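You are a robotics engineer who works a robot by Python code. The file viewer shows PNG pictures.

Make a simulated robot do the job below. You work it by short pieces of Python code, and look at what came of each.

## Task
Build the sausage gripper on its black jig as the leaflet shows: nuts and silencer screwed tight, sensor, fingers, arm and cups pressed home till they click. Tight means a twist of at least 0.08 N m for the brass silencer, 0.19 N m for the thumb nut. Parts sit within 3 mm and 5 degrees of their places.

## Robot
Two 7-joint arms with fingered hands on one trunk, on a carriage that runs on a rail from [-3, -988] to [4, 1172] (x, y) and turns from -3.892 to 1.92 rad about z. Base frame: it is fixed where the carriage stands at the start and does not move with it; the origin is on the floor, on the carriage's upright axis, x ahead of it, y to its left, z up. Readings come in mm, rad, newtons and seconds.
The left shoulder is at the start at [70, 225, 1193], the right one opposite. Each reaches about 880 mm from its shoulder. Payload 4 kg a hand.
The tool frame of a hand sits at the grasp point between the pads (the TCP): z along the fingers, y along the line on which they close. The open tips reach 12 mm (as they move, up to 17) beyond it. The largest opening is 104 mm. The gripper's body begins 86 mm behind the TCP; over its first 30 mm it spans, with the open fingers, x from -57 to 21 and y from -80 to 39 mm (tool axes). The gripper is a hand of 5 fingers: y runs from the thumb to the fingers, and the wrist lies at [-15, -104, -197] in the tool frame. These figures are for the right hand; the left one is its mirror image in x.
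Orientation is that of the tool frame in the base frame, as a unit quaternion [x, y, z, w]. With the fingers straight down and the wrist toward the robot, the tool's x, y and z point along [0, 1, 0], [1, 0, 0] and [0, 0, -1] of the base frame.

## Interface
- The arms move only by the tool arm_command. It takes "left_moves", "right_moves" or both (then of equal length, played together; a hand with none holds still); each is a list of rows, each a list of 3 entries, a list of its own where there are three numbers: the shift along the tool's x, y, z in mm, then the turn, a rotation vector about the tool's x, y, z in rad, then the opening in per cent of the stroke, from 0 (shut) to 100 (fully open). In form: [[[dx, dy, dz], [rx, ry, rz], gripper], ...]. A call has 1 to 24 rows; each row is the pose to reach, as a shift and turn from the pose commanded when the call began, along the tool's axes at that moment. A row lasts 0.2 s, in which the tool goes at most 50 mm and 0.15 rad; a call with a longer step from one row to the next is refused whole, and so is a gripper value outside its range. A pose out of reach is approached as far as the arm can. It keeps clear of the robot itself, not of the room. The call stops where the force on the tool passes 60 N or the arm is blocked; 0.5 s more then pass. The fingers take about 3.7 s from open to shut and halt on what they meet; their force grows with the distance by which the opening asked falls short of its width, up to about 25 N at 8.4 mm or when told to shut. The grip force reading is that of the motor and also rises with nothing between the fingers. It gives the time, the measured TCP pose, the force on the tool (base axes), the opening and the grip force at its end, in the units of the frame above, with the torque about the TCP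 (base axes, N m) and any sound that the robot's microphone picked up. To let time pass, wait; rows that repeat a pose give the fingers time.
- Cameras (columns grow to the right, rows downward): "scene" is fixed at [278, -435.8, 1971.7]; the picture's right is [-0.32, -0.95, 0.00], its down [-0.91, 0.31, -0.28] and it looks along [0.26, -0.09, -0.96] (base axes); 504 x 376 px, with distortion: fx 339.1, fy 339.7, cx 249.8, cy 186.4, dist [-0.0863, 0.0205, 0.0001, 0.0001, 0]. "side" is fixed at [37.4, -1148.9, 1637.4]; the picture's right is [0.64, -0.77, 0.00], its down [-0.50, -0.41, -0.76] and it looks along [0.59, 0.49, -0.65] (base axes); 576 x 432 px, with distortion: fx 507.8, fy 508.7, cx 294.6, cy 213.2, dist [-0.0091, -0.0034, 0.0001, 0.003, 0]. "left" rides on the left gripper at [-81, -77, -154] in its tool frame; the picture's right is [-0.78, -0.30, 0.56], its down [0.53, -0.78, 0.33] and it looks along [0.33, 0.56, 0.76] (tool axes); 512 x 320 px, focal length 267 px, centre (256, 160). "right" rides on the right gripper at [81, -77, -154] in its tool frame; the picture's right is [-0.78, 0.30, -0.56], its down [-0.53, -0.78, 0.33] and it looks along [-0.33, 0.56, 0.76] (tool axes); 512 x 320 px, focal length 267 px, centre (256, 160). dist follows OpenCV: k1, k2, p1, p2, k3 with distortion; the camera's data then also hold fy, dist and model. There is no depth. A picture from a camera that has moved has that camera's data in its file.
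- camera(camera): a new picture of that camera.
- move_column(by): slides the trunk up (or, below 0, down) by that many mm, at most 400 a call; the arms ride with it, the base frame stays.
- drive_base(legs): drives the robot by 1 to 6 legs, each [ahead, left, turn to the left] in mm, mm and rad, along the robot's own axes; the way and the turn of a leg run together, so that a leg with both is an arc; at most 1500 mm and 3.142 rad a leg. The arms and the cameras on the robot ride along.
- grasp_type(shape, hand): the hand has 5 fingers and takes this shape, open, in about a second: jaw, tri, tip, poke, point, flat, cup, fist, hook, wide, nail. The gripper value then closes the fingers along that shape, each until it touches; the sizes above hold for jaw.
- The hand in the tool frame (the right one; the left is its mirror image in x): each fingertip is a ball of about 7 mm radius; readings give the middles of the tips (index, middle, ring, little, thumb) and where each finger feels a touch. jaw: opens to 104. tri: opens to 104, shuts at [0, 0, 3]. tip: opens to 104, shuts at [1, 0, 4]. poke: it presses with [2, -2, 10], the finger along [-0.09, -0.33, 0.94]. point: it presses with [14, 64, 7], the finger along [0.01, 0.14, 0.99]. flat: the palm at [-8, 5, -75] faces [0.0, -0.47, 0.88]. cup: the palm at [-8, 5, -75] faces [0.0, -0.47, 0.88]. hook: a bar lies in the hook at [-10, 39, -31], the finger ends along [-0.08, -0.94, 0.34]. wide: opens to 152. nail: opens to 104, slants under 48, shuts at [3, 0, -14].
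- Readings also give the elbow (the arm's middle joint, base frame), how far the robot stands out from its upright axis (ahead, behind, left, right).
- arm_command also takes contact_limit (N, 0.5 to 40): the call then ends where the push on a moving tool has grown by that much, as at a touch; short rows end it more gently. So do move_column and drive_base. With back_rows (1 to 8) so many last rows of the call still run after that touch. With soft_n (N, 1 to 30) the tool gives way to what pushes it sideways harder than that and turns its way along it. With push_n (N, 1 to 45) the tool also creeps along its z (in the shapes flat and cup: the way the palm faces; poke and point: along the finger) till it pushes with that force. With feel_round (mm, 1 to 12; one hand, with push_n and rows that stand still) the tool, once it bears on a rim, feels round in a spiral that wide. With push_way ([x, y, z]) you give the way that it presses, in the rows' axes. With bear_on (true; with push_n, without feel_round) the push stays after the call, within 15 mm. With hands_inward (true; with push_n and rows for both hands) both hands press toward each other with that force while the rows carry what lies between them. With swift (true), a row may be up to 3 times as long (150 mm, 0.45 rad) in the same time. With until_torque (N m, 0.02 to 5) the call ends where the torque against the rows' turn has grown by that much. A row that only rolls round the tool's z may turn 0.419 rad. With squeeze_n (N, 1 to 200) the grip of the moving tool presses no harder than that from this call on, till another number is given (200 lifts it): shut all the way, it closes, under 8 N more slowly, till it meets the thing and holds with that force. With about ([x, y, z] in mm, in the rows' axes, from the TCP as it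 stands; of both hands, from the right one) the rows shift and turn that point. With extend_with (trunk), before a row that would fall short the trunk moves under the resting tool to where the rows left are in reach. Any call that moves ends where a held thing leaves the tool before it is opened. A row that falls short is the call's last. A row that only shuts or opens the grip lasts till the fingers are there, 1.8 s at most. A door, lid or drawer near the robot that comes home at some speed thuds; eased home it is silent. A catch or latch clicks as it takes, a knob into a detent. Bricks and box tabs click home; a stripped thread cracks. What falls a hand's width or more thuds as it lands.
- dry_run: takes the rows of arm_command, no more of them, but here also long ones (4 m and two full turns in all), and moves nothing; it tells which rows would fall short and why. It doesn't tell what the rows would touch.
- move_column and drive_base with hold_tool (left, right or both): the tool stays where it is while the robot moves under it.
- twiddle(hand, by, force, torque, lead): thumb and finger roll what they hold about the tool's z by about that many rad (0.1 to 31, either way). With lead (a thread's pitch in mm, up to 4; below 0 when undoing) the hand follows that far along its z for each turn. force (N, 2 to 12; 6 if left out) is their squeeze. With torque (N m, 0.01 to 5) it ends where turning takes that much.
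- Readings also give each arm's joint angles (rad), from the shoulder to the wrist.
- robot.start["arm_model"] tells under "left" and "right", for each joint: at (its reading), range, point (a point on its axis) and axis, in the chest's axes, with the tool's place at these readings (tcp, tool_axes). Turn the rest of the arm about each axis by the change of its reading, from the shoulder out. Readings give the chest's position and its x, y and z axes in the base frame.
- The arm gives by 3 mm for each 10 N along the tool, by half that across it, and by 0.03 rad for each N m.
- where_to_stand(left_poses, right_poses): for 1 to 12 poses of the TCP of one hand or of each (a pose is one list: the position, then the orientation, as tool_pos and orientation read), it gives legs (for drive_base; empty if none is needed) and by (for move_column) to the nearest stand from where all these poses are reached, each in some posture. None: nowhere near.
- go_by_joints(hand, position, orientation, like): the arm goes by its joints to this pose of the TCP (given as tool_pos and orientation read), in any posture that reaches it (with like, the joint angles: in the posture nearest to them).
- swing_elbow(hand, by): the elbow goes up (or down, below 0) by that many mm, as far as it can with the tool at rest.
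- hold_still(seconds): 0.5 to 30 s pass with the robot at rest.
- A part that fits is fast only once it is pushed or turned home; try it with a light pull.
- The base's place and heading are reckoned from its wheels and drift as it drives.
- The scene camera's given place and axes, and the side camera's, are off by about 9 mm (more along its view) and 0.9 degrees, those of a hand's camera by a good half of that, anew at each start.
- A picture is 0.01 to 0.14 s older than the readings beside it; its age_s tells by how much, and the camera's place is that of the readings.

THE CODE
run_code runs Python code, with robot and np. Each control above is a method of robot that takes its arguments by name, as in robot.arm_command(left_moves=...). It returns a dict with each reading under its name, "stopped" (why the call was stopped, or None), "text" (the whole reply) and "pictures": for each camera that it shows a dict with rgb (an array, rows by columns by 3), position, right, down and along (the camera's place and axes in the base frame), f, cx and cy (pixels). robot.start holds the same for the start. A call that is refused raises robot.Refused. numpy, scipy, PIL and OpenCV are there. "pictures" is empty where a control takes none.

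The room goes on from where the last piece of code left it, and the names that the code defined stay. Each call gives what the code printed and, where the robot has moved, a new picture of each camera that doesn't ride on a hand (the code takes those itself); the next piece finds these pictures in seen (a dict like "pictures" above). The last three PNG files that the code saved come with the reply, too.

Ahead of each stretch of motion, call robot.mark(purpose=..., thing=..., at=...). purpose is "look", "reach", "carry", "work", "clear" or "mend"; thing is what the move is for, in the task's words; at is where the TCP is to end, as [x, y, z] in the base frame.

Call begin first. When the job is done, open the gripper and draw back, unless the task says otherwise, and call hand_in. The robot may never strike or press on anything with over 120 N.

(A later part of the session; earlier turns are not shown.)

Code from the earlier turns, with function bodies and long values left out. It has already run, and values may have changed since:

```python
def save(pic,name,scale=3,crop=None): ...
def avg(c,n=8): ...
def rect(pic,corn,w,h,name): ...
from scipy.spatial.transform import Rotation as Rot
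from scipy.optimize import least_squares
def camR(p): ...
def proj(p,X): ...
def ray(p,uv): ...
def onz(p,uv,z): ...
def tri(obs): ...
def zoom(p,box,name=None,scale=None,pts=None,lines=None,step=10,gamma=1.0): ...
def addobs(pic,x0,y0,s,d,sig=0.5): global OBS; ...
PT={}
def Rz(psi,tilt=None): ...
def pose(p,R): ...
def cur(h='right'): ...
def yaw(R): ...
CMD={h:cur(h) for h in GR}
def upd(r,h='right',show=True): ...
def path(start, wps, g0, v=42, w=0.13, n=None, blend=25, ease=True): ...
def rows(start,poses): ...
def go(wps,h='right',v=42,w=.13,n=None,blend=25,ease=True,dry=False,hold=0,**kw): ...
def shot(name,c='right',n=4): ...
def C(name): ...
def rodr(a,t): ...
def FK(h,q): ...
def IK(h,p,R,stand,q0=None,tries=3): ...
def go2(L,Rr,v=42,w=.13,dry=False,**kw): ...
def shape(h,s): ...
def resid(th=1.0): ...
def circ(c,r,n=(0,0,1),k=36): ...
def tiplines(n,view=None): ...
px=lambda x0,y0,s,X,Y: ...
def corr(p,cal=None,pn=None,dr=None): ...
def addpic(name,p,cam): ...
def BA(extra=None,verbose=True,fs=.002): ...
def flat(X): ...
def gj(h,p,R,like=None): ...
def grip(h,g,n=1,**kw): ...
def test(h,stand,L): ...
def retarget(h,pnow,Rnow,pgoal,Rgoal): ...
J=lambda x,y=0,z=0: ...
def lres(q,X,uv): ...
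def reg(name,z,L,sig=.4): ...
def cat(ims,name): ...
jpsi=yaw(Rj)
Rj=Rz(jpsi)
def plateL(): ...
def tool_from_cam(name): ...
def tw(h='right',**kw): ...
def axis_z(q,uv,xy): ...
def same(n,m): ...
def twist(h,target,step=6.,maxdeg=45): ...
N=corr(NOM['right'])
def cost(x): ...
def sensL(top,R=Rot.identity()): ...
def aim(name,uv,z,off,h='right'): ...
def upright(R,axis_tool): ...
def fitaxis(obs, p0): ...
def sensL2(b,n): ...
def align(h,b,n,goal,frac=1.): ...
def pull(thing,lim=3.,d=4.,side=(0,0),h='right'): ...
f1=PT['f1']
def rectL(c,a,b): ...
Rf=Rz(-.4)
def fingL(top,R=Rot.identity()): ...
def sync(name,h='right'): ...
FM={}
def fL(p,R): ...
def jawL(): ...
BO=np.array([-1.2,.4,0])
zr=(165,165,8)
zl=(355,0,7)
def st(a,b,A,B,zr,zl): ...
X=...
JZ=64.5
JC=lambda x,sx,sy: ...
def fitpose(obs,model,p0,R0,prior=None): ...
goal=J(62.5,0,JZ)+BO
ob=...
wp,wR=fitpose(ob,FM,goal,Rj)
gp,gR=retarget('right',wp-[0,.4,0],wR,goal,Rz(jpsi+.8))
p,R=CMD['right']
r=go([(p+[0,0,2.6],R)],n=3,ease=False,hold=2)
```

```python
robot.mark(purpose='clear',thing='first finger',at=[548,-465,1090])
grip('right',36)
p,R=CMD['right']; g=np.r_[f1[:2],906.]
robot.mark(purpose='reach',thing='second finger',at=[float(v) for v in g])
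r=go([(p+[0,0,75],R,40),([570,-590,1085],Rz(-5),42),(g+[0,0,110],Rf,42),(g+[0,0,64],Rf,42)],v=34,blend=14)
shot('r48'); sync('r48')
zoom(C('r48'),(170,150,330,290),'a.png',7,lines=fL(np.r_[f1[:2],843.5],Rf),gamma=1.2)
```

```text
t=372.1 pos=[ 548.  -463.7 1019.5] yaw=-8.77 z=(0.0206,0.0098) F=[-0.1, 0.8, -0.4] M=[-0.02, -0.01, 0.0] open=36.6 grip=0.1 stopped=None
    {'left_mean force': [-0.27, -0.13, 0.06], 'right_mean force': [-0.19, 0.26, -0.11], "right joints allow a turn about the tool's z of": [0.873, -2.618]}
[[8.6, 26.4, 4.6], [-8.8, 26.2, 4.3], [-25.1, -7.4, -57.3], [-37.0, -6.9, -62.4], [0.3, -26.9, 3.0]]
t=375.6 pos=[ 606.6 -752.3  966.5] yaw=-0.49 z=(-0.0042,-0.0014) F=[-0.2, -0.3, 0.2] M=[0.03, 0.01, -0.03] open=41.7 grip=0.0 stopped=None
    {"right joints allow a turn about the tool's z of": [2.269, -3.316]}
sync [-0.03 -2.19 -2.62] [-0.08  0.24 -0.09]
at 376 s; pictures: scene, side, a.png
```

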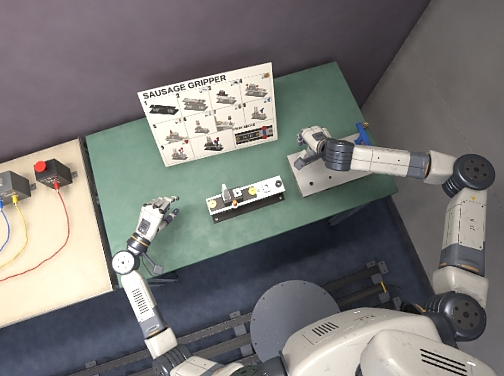

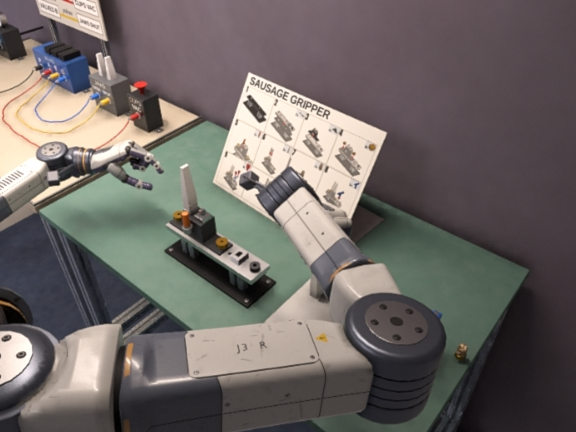

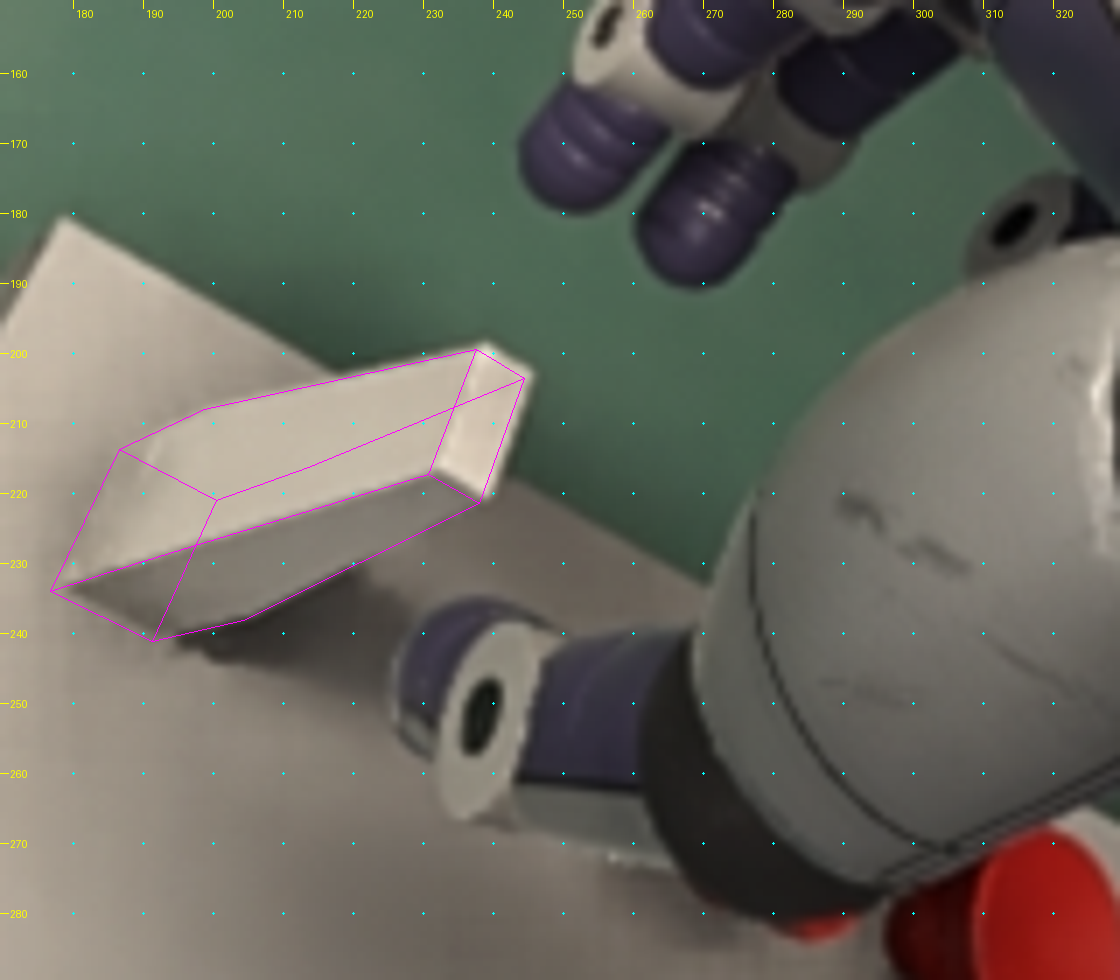

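```python
g=aim('r48',px(170,150,7,484,420),f1[2],[-.7,-.6,-43]); print(g)
r=go([(g+[0,0,50],Rf,40),(g,Rf,36)],v=9,blend=4,contact_limit=4)
grip('right',0,3,squeeze_n=10)
goal=J(27.5,0,JZ)+BO
robot.mark(purpose='carry',thing='second finger',at=[float(goal[0]),float(goal[1]),1019])
p,R=CMD['right']
r=go([(p+[0,0,32],R)],v=7); print(r['right_fingertips'])
shot('r49')
zoom(C('r49'),(175,150,315,270),'a.png',8)
```

```text
seen [ 607.13 -749.77  948.82] in tool [ 0.94  1.36 19.44] tool [ 605.8  -750.65  968.26] read [ 606.6 -752.3  966.5] cmd [ 606.2  -751.47  967.38]
[ 608.07 -749.99  904.94]
t=378.6 pos=[ 606.8 -750.3  904.6] yaw=-0.49 z=(-0.0042,-0.0014) F=[-0.6, 0.6, 0.1] M=[0.01, 0.0, 0.02] open=37.2 grip=0.1 stopped=None
    {"right joints allow a turn about the tool's z of": [2.443, -2.793]}
t=380.6 pos=[ 606.9 -750.3  904.8] yaw=-0.49 z=(-0.0042,-0.0014) F=[-0.9, 0.2, 0.1] M=[0.01, 0.01, -0.04] open=15.3 grip=7.4 stopped=None
    {'left_mean force': [0.15, -0.07, -0.01], 'right_mean force': [-0.01, 0.11, 0.3], 'right_touch': [[5.1, 10.9, 3.7], [-9.2, 8.9, 4.1], None, None, [0.1, -10.9, 3.8]], "right joints allow a turn about the tool's z of": [2.443, -2.793]}
[[9.0, 14.2, 3.9], [-8.8, 14.3, 4.7], [-24.9, -6.8, -62.9], [-36.3, -6.4, -69.1], [1.5, -16.7, 3.2]]
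t=382.5 pos=[ 608.5 -748.8  937.7] yaw=-0.49 z=(-0.0042,-0.0014) F=[-0.5, -0.7, -0.8] M=[0.0, 0.0, -0.04] open=15.2 grip=6.6 stopped=None
    {'right_touch': [[4.1, 11.3, 3.9], [-9.5, 8.2, 4.0], None, None, [0.7, -11.7, 2.8]], "right joints allow a turn about the tool's z of": [2.443, -3.316]}
[[9.0, 14.2, 3.9], [-8.8, 14.3, 4.7], [-25.4, -5.7, -65.4], [-36.6, -6.5, -71.5], [0.4, -17.2, 2.7]]
at 383 s; pictures: scene, side, a.png
```

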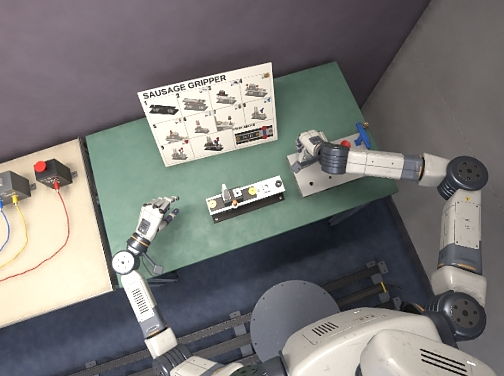

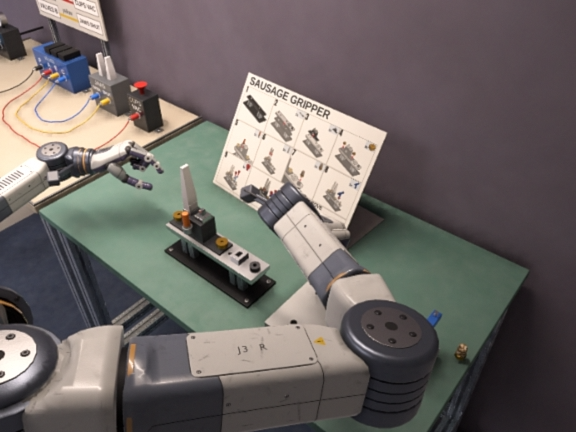

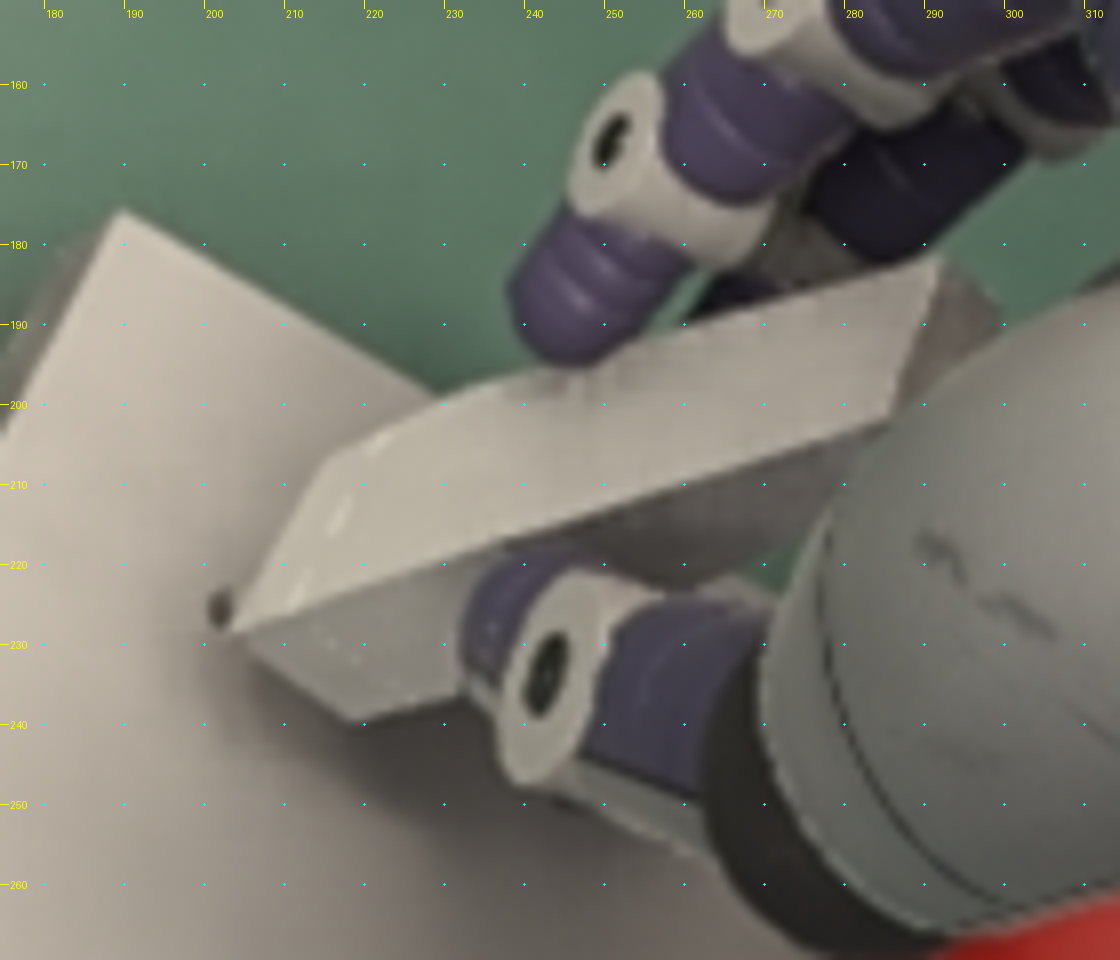

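```python
z=(175,150,8)
o=dict(tFL=(942,255),tNL=(889,414),tFR=(1003,306),bNL=(231,632),bNR=(353,724),bFL=(326,462))
fp,fR=fitpose([(N,k,px(*z,*v)) for k,v in o.items()],FM,np.array([0,0,61.3]),Rot.identity(),prior=[5,5,.5,9,9,30])
R1=Rz(jpsi+.8)*fR.inv(); g=goal+[0,0,27]-R1.apply(fp); print(g,yaw(R1))
p,R=CMD['right']
W=[(np.r_[p[:2]+[-5,5],1000],R),([560,-610,1075],R1),(g+[0,-3,28],R1),(g,R1)]
go(W,dry=True,v=32,blend=14); r=go(W,v=32,blend=14); print(r['right_fingertips'])
shot('r50'); shot('l34','left'); same('l34','l31'); shot('s17','side')
tl,tR=tool_from_cam('r50'); L=fL(tl+tR.apply(fp),tR*fR)
zoom(C('r50'),(150,140,310,275),'a.png',7,lines=jawL()+L,gamma=.8)
cat([zoom(C('l34'),(365,0,465,145),None,7,lines=jawL()+L,gamma=.8),zoom(C('l34'),(365,0,465,145),None,7,gamma=.8)],'b.png')
zoom(C('r50'),(150,140,310,275),'c.png',7,gamma=.8)
```

```text
fit shift [-2.7  -2.05  0.31] rot deg [ 1.12 -0.87  6.55] rms 0.36
[ 546.7  -494.93 1045.08] 6.952034236682107
14 rows: every row is in reach
right fingertips at the last pose, as now bent (base frame): [[559.0, -483.0, 1042.0], [561.0, -501.0, 1042.0], [543.0, -520.0, 1110.0], [544.0, -533.0, 1116.0], [530.0, -496.0, 1043.0]]
t=385.8 pos=[ 545.7 -492.4 1046.3] yaw=6.89 z=(0.0189,0.0153) F=[-1.1, -0.3, -0.6] M=[-0.01, -0.01, 0.01] open=14.4 grip=6.8 stopped=None
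    {'right_touch': [[5.0, 10.3, 3.6], [-8.0, 9.3, 3.8], None, None, [-1.2, -11.3, 3.5]], "right joints allow a turn about the tool's z of": [1.571, -2.618]}
[[9.0, 14.2, 3.9], [-7.9, 14.5, 3.7], [-25.4, -4.3, -65.2], [-36.6, -6.5, -71.5], [-1.6, -17.3, 2.6]]
at 386 s; pictures: scene, side, a.png, b.png, c.png
```

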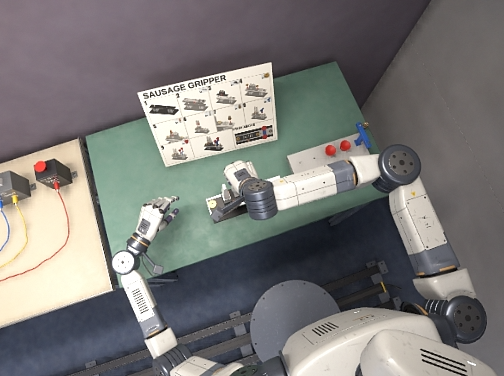

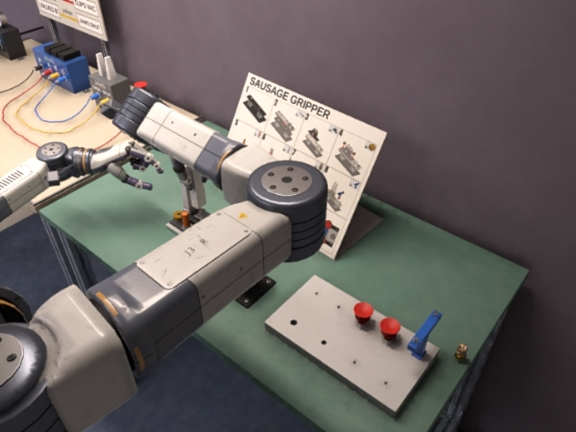

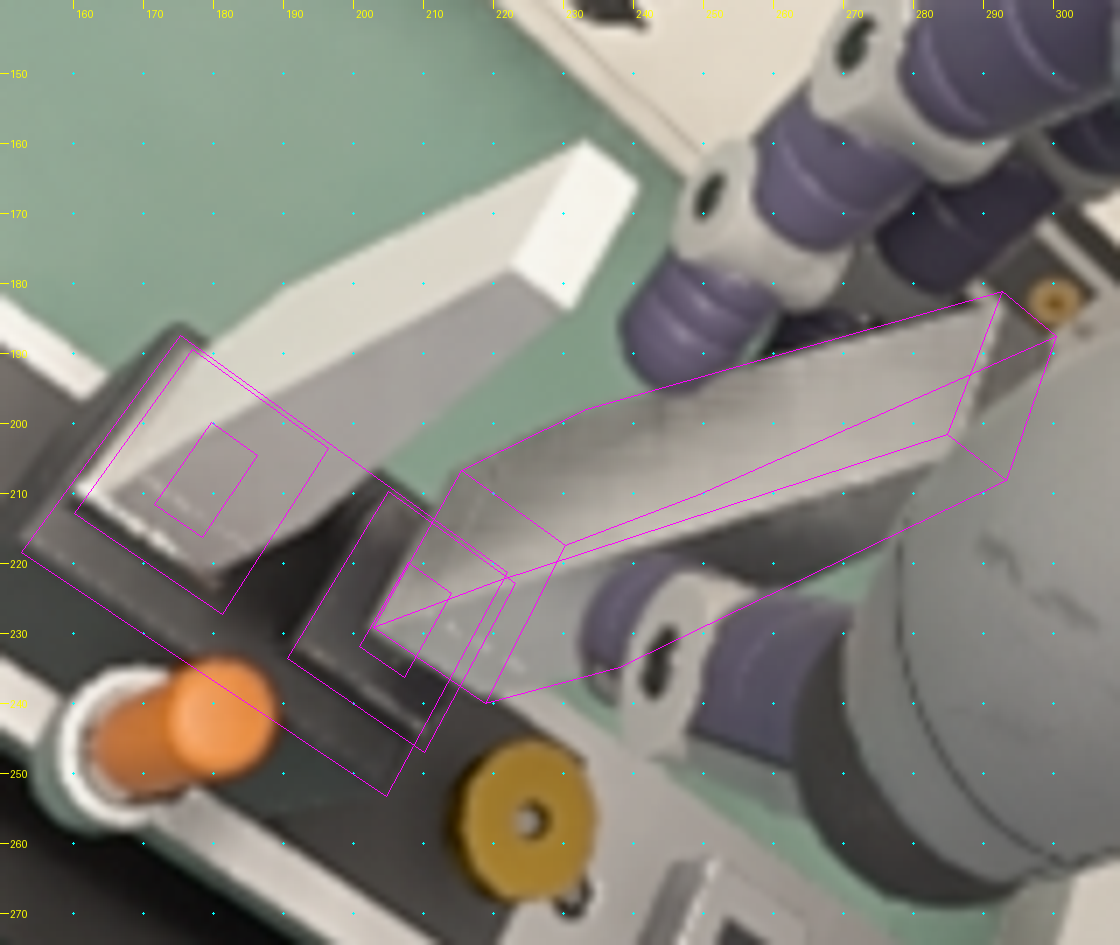

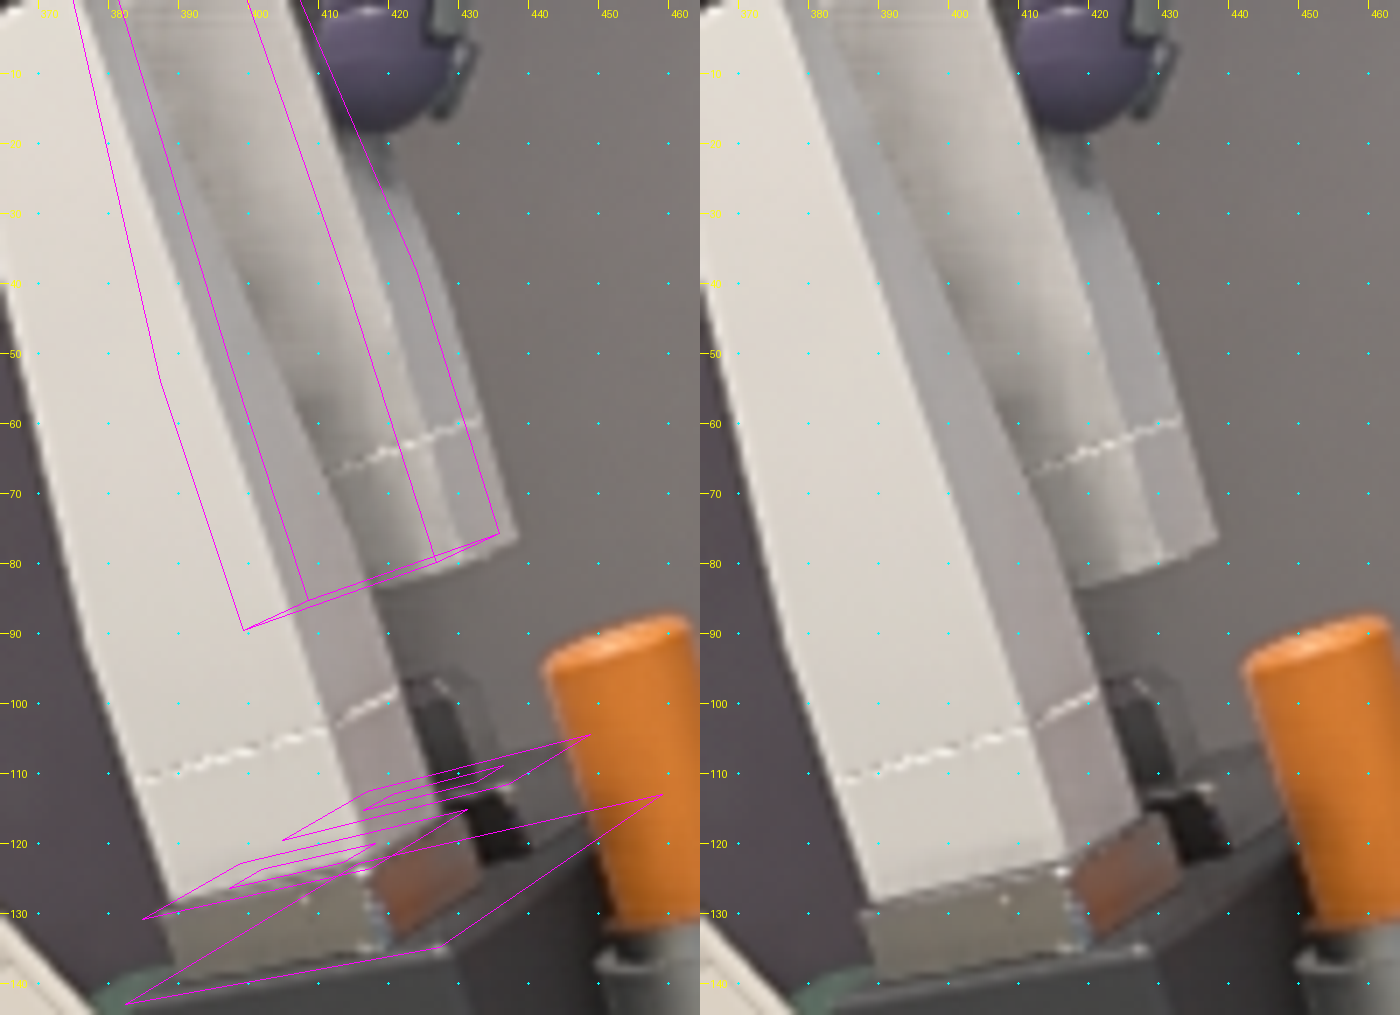

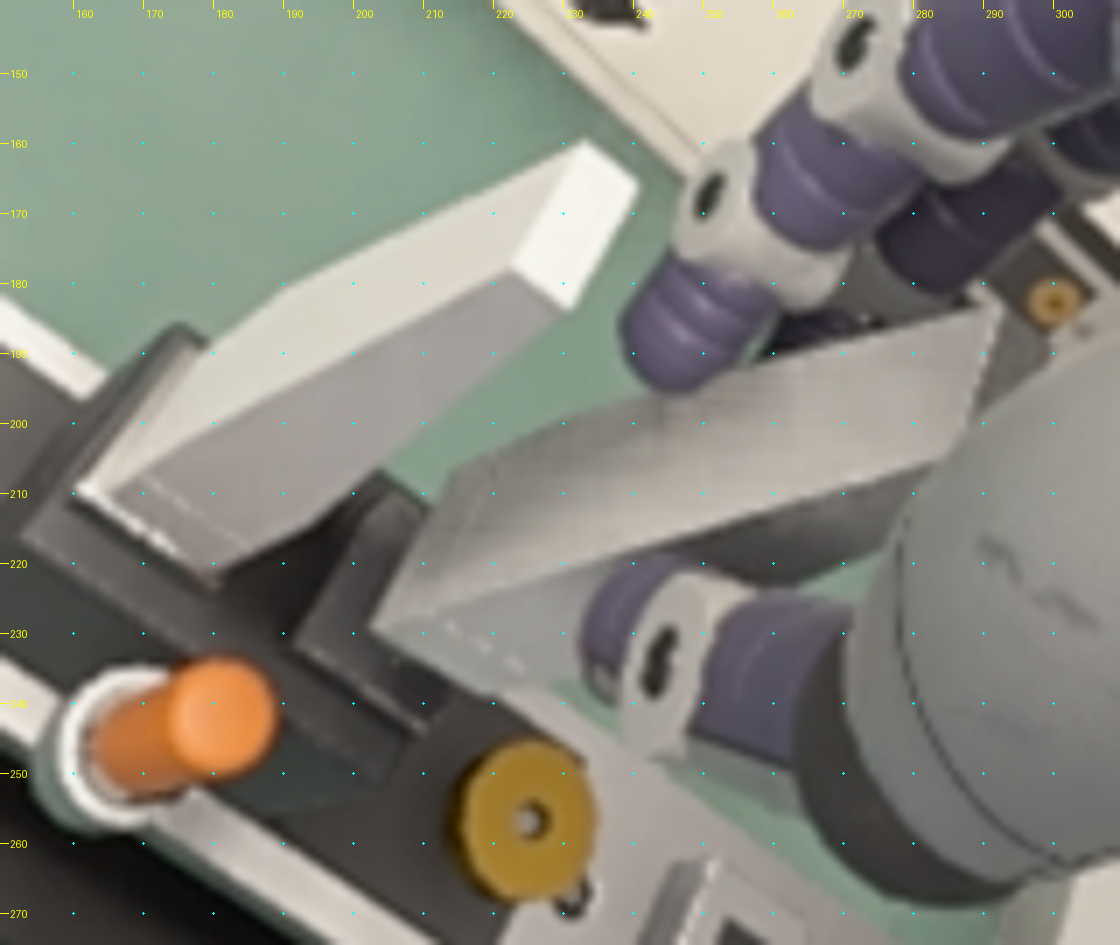

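```python
zr=(150,140,7); zl=(365,0,7)
P1=J(62.5,0,JZ)+BO; F1=lambda k:P1+Rj.apply(FM[k])
JC=lambda x,sx,sy:J(x+11.5*sx,12.3*sy,JZ)+BO
reg('r50',zr,[(F1('tFL'),(586,140)),(F1('tFR'),(640,184)),(F1('tNL'),(511,264)),(F1('tNR'),(570,311)),(F1('bNR'),(213,574)),(JC(62.5,1,-1),(79,487)),(JC(26.8,1,-1),(294,645)),(JC(26.8,-1,-1),(425,730))])
reg('l34',zl,[(F1('bFL'),(169,901)),(F1('bNL'),(367,856)),(F1('bNR'),(442,815)),([F1('tNL'),F1('mNL')],(76,2)),([F1('tFL'),F1('mFL')],(3,280))])
print(onz(C('r50'),px(*zr,294,645),P1[2])-onz(C('r50'),px(*zr,79,487),P1[2]))
goal=J(26.8,0,JZ)+BO
ob=[(C('r50'),k,px(*zr,*v)) for k,v in {'bNL':(372,627),'bFL':(455,474),'bNR':(482,699),'tFL':(1000,304),('tNL','mNL'):(900,474),('tNL','tFL'):(968,410)}.items()]
ob+=[(C('l34'),k,px(*zl,*v)) for k,v in {'bNL':(463,563),'bNR':(519,539),('tNL','mNL'):(291,2)}.items()]
wp,wR=fitpose(ob,FM,goal,Rj)
gp,gR=retarget('right',wp,wR,goal,Rj); print(gp-CMD['right'][0])
```

```text
reg r50 [-0.16  2.45  1.27 -0.35 -1.22  0.37] res [-0.08  0.37 -0.02  0.41 -0.06  0.19 -0.16 -0.03 -0.72  0.02  0.15  0.3   0.46 -0.99  0.56 -0.23]
reg l34 [ 1.2   0.38 -0.74  0.42 -1.73  0.1 ] res [ 0.44  0.12  0.18  0.17 -0.2  -0.25  0.22 -0.45]
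[ -1.42 -36.08   0.  ]
fit shift [-2.59  2.3  26.47] rot deg [ 0.54 -0.77  3.26] rms 0.36
[  3.45  -1.92 -26.53]
at 386 s; pictures: none, as the robot has not moved
```

```python
r=go([(gp+[0,0,19],gR)],n=3)
shot('r51'); shot('l35','left'); same('l35','l34')
L=fL(goal+[0,0,19],Rj)
cat([zoom(C('r51'),(150,140,310,275),None,7,gamma=.8)],'a.png')
cat([zoom(C('l35'),(365,0,465,145),None,7,lines=L,gamma=.8),zoom(C('l35'),(365,0,465,145),None,7,gamma=.8)],'b.png')
```

```text
t=386.9 pos=[ 550.5 -496.2 1039.6] yaw=3.81 z=(0.0027,0.0029) F=[0.7, -0.3, -0.1] M=[0.01, -0.04, -0.05] open=14.4 grip=6.9 stopped=None
    {'right_touch': [[4.6, 9.8, 4.1], [-7.9, 10.0, 5.4], None, None, [-0.8, -10.8, 3.9]], "right joints allow a turn about the tool's z of": [1.396, -2.618]}
at 387 s; pictures: scene, side, a.png, b.png
```

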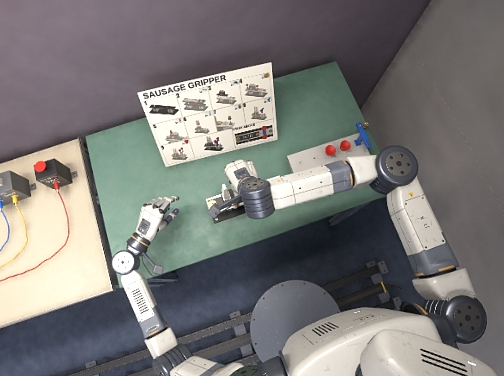

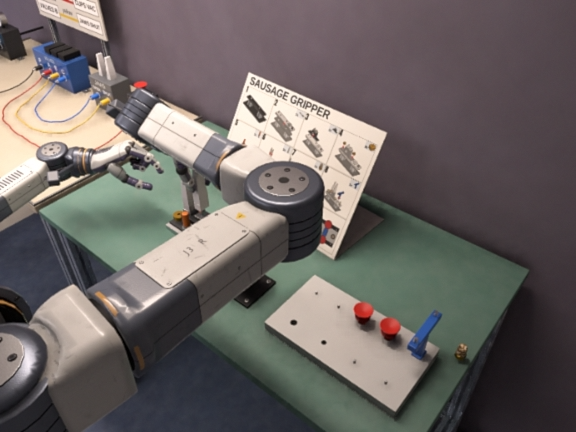

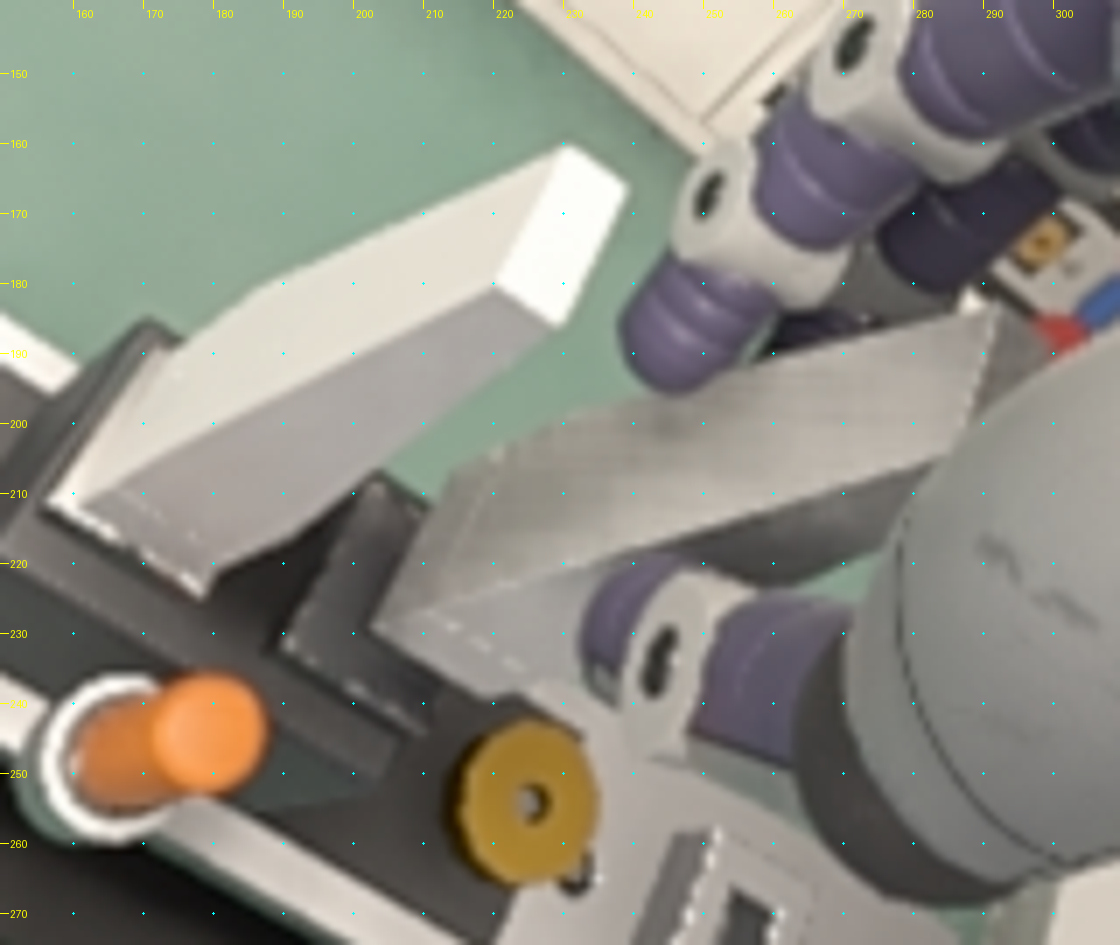

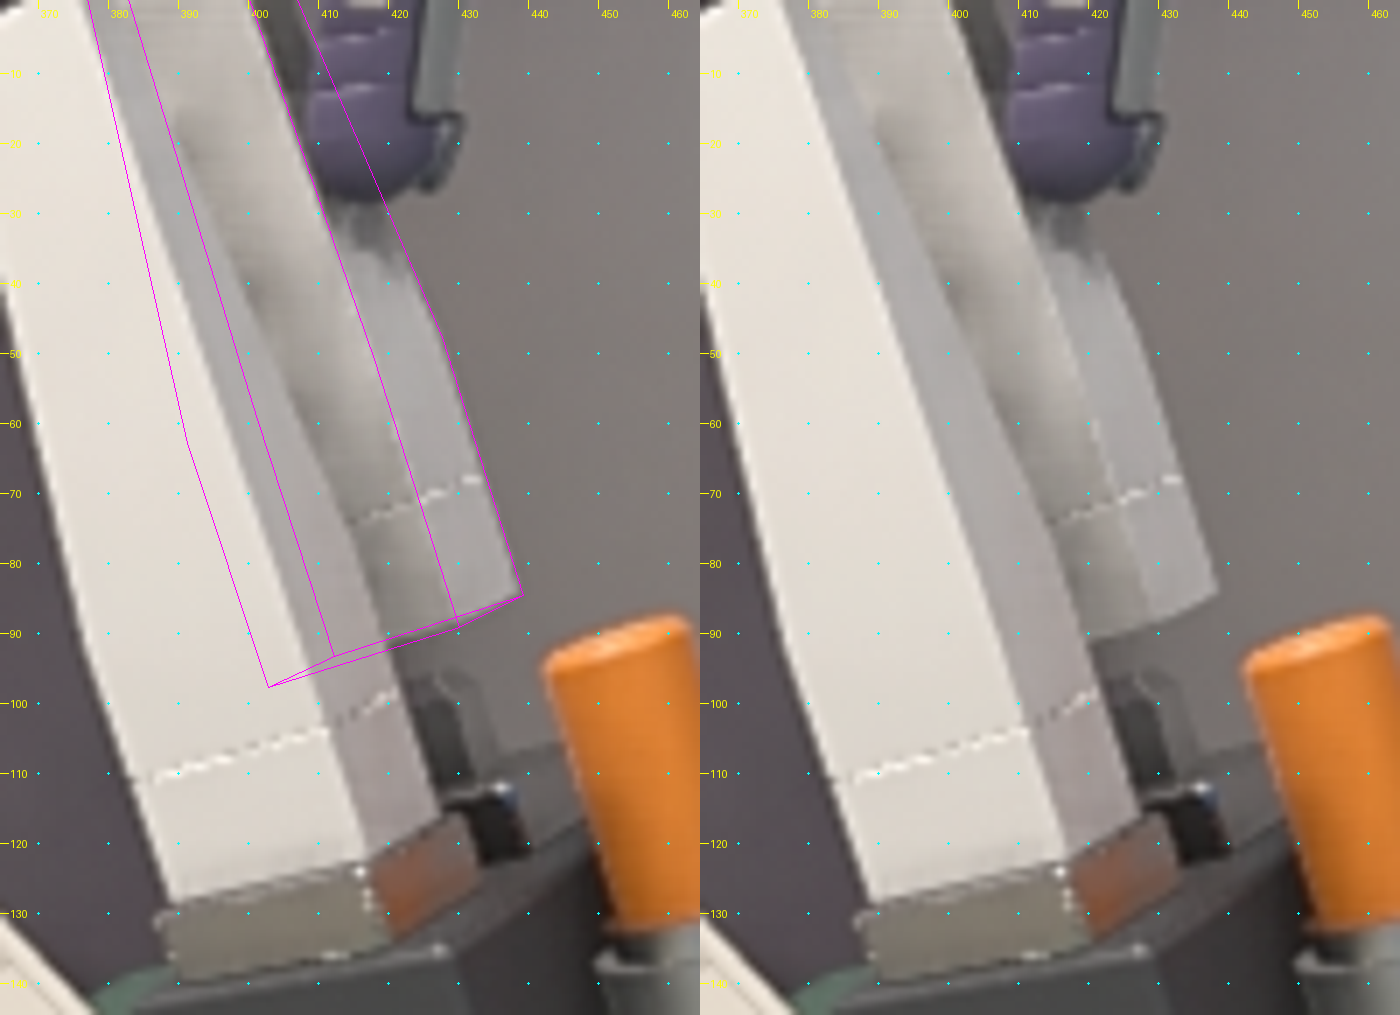

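```python
robot.mark(purpose='work',thing='second finger',at=list(map(float,gp)))
r=go([(gp+np.array([-0.4,0,-4]),gR)],v=2,ease=False,contact_limit=6)
print(r['text'])
shot('l36','left'); same('l36','l34'); zoom(C('l36'),(380,0,512,160),'a.png',scale=6)
shot('r52'); zoom(C('r52'),(130,110,390,320),'b.png',scale=4)
```

```text
t=389.8 pos=[ 548.2 -495.6 1019.3] yaw=3.89 z=(0.0069,0.0045) F=[-1.0, -0.1, 4.9] M=[-0.01, 0.0, 0.02] open=14.5 grip=9.8 stopped=None
    {'right_touch': [[4.1, 10.5, 3.4], [-6.9, 9.5, 4.1], None, None, [0.4, -10.8, 3.5]], "right joints allow a turn about the tool's z of": [1.396, -2.618], 'heard': 'snap'}
time: 389.8
left_tool_pos: [573.7, -303.0, 948.8]
left_orientation: [0.816, 0.362, 0.052, 0.448]
left_force: [0.4, -0.3, -0.3]
left_moment: [0.02, 0.02, 0.0]
left_opening: 34.0
left_grip_force: 0.0
left_shape: tip
left_fingertips: [[-0.1, 24.7, 3.9], [9.1, -3.9, -47.6], [24.5, -7.3, -55.0], [35.7, -8.9, -62.4], [0.2, -24.1, 3.3]]
left_joint angles: [0.152, 0.613, 0.066, 1.426, 2.103, -0.995, -1.236]
left_elbow: [132.1, -175.7, 974.7]
right_tool_pos: [548.2, -495.6, 1019.3]
right_orientation: [0.683, 0.731, 0.004, 0.001]
right_force: [-1.0, -0.1, 4.9]
right_moment: [-0.01, 0.0, 0.02]
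right_opening: 14.5
right_grip_force: 9.8
right_shape: tri
right_fingertips: [[8.5, 12.1, 3.8], [-8.4, 13.8, 3.8], [-25.4, -4.3, -65.2], [-36.6, -6.5, -71.5], [0.9, -17.2, 3.2]]
right_touch: [[4.1, 10.5, 3.4], [-6.9, 9.5, 4.1], -, -, [0.4, -10.8, 3.5]]
right_joint angles: [1.51, 0.098, -1.595, 1.613, 0.859, -1.468, 1.492]
right_elbow: [406.7, -836.6, 1223.0]
right joints allow a turn about the tool's z of: [1.396, -2.618]
trunk travel left (down, up): [-740.0, 200.0]
robot x, y, heading: [-1.1, -596.1, -0.002]
stands out: [610.0, 228.0, 1989.0, 611.0]
chest position: [-3.5, -597.3, 1246.1]
chest axes: [[1.0, -0.004, 0.0007], [0.004, 1.0, 0.0002], [-0.0007, -0.0002, 1.0]]
heard: snap
at 390 s; pictures: scene, side, a.png, b.png
```

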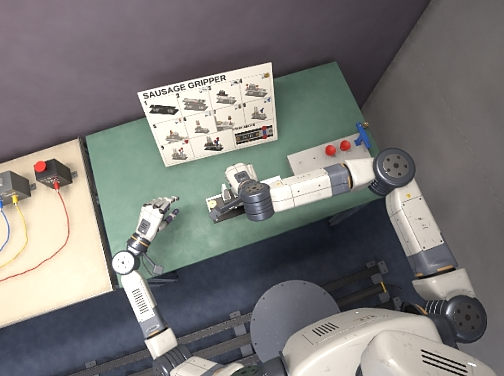

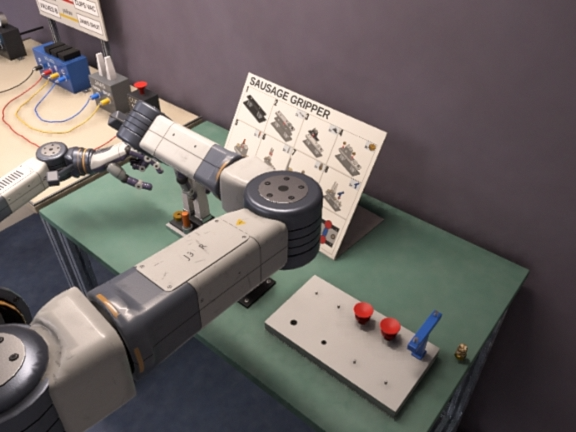

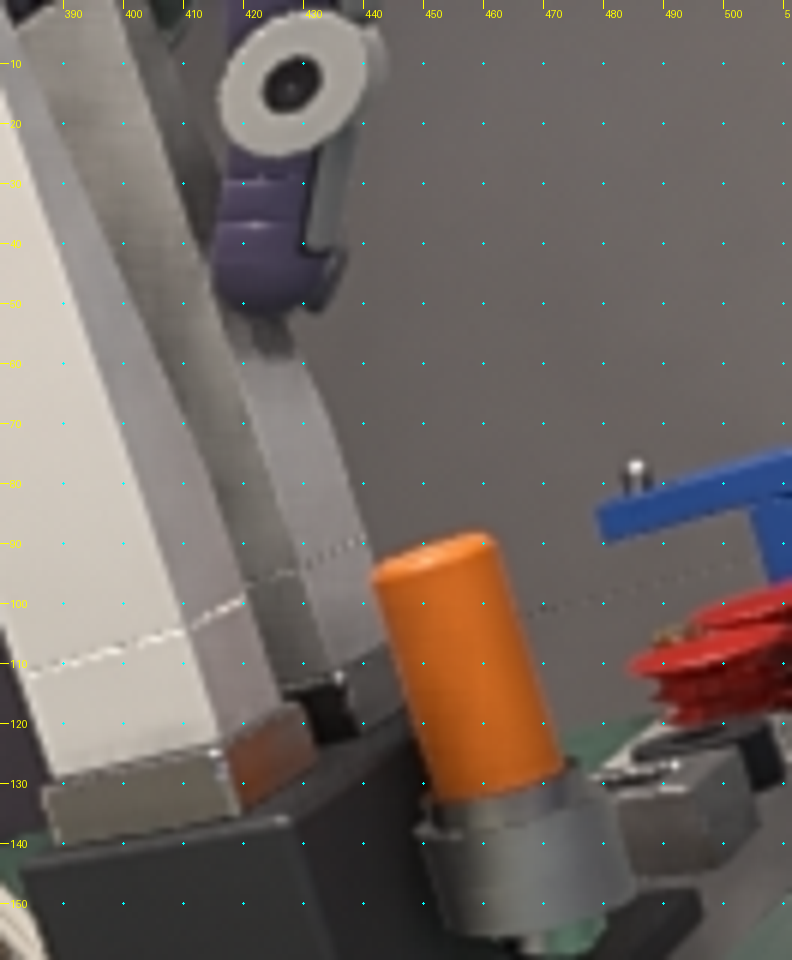

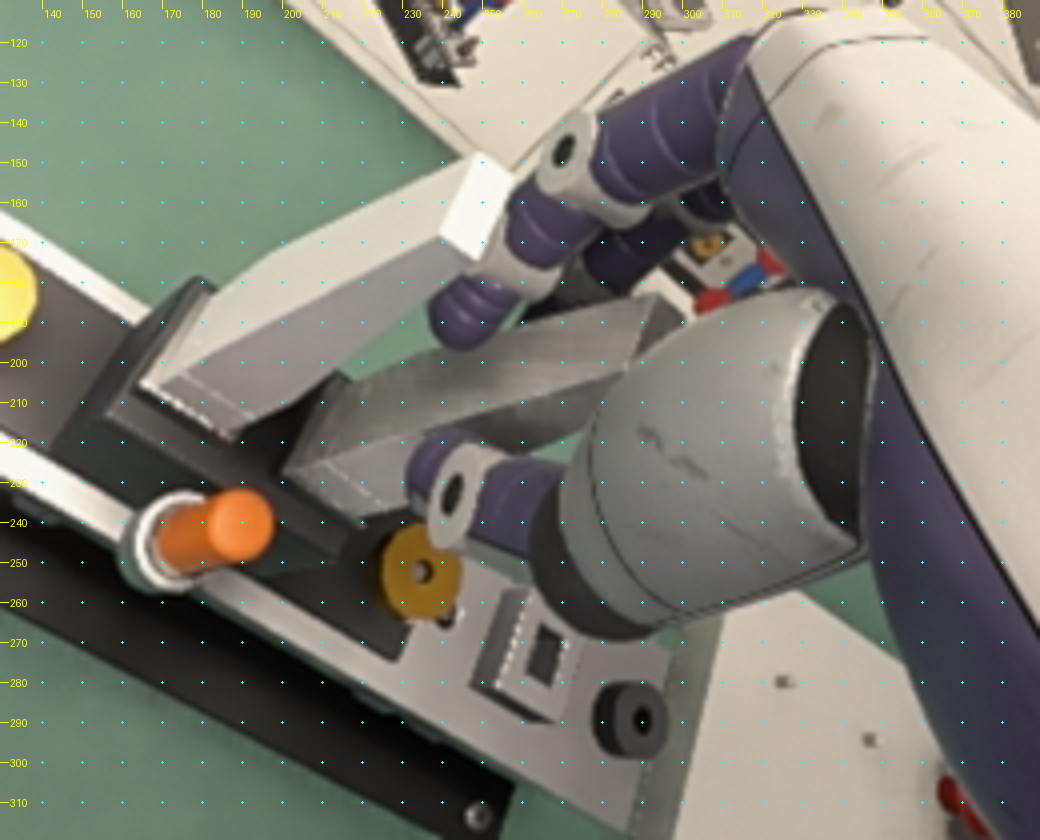

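```python
p,R=CMD['right']; print(p)
r=go([(p+np.array([0,0,2.9]),R)],n=3,ease=False,hold=2)
shot('l37','left'); same('l37','l34'); 
cat([zoom(C(n),(380,60,512,160),scale=5) for n in('l36','l37')],'a.png')
```

```text
[ 549.76 -496.86 1014.55]
t=390.9 pos=[ 548.9 -494.8 1019.7] yaw=3.97 z=(0.0056,0.0030) F=[-1.0, -0.4, -0.5] M=[0.02, -0.02, 0.0] open=14.2 grip=6.9 stopped=None
    {'left_mean force': [-0.43, 0.17, 0.3], 'right_mean force': [-0.87, 0.57, 1.02], 'right_touch': [[5.0, 11.4, 4.5], [-8.1, 9.4, 3.7], None, None, [0.5, -11.4, 2.8]], "right joints allow a turn about the tool's z of": [1.396, -2.618]}
at 391 s; pictures: scene, side, a.png
```

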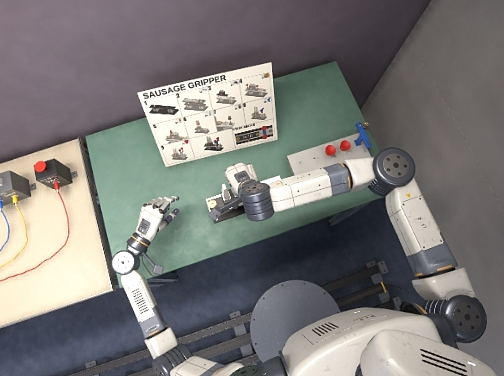

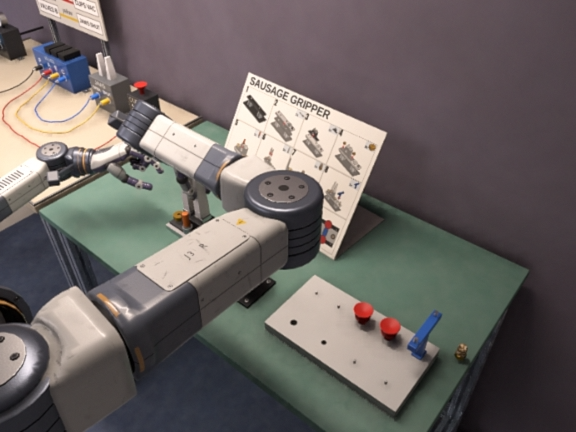

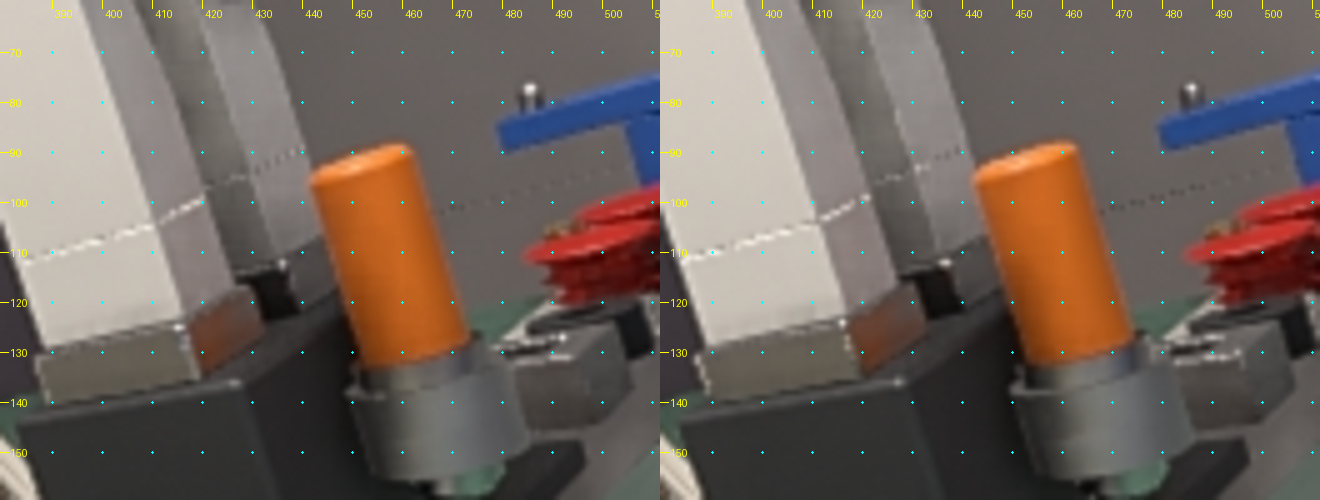

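```python
p,R=CMD['right']
r=go([(p+np.array([0,0,2.0]),R)],n=3,ease=False,hold=2)
shot('l38','left'); same('l38','l34'); shot('r53')
cat([zoom(C(n),(380,60,512,160),scale=5) for n in('l36','l38')],'a.png')
```

```text
t=392.2 pos=[ 549.4 -494.5 1019.9] yaw=3.97 z=(0.0056,0.0030) F=[-1.6, 1.3, -2.8] M=[0.01, -0.01, -0.01] open=14.7 grip=10.1 stopped=None
    {'left_mean force': [0.13, -0.05, -0.19], 'right_mean force': [-1.38, 0.61, -1.89], 'right_touch': [[4.5, 11.2, 4.2], [-8.1, 8.4, 3.9], None, None, [0.2, -10.7, 3.7]], "right joints allow a turn about the tool's z of": [1.396, -2.618]}
at 392 s; pictures: scene, side, a.png
```

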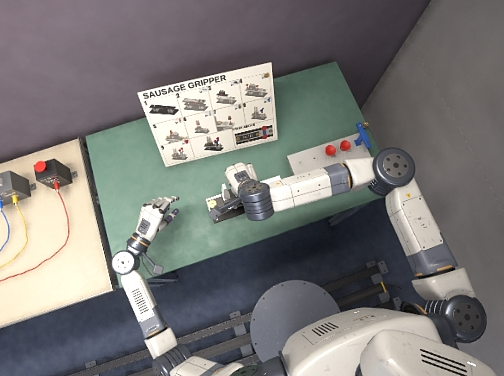

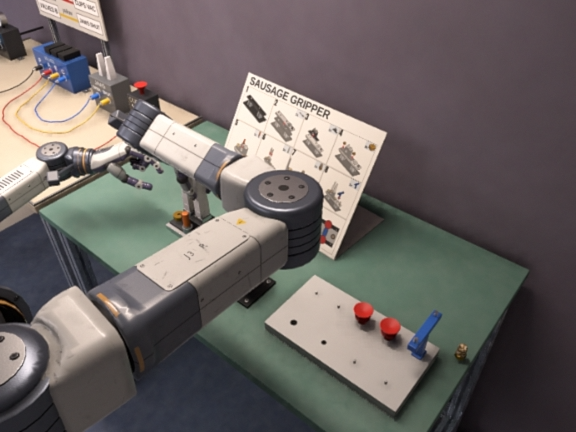

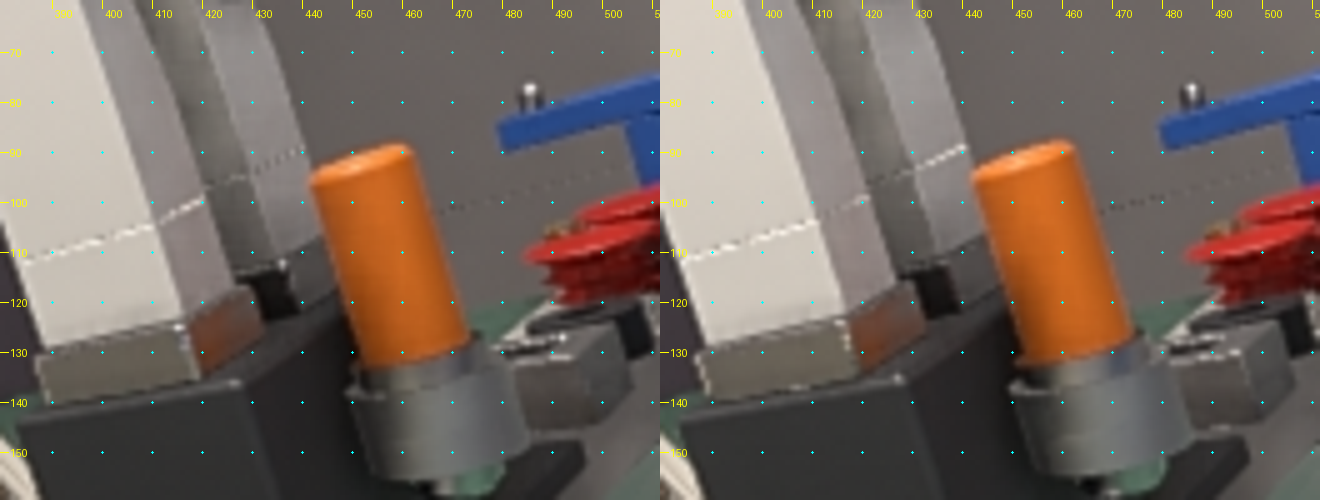

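```python
p,R=CMD['right']
robot.mark(purpose='clear',thing='second finger',at=[float(p[0]),float(p[1]),float(p[2]+75)])
grip('right',36)
sil=PT['sil']; print(sil)
go([(p+[0,0,78],R),(np.array([600,-720,1090.]),Rz(0)),(np.array([sil[0],sil[1],960.]),Rz(0)),(np.array([sil[0],sil[1],848.]),Rz(0))],dry=True)
```

```text
t=393.8 pos=[ 549.9 -497.1 1020.6] yaw=3.73 z=(0.0041,0.0044) F=[-0.4, 0.0, -0.4] M=[0.03, -0.03, -0.01] open=37.3 grip=0.1 stopped=None
    {'left_mean force': [0.0, 0.1, -0.11], 'right_mean force': [-0.31, 0.52, -0.45], "right joints allow a turn about the tool's z of": [1.396, -2.618]}
[[8.2, 25.9, 4.3], [-8.4, 25.3, 4.1], [-25.1, -6.0, -56.5], [-36.6, -8.7, -61.7], [0.2, -27.4, 2.9]]
[  665.63 -1037.88   855.23]
20 rows: every row is in reach
right fingertips at the last pose, as now bent (base frame): [[692.0, -1028.0, 845.0], [692.0, -1046.0, 845.0], [659.0, -1062.0, 906.0], [658.0, -1073.0, 911.0], [639.0, -1037.0, 846.0]]
at 394 s; pictures: scene, side
```

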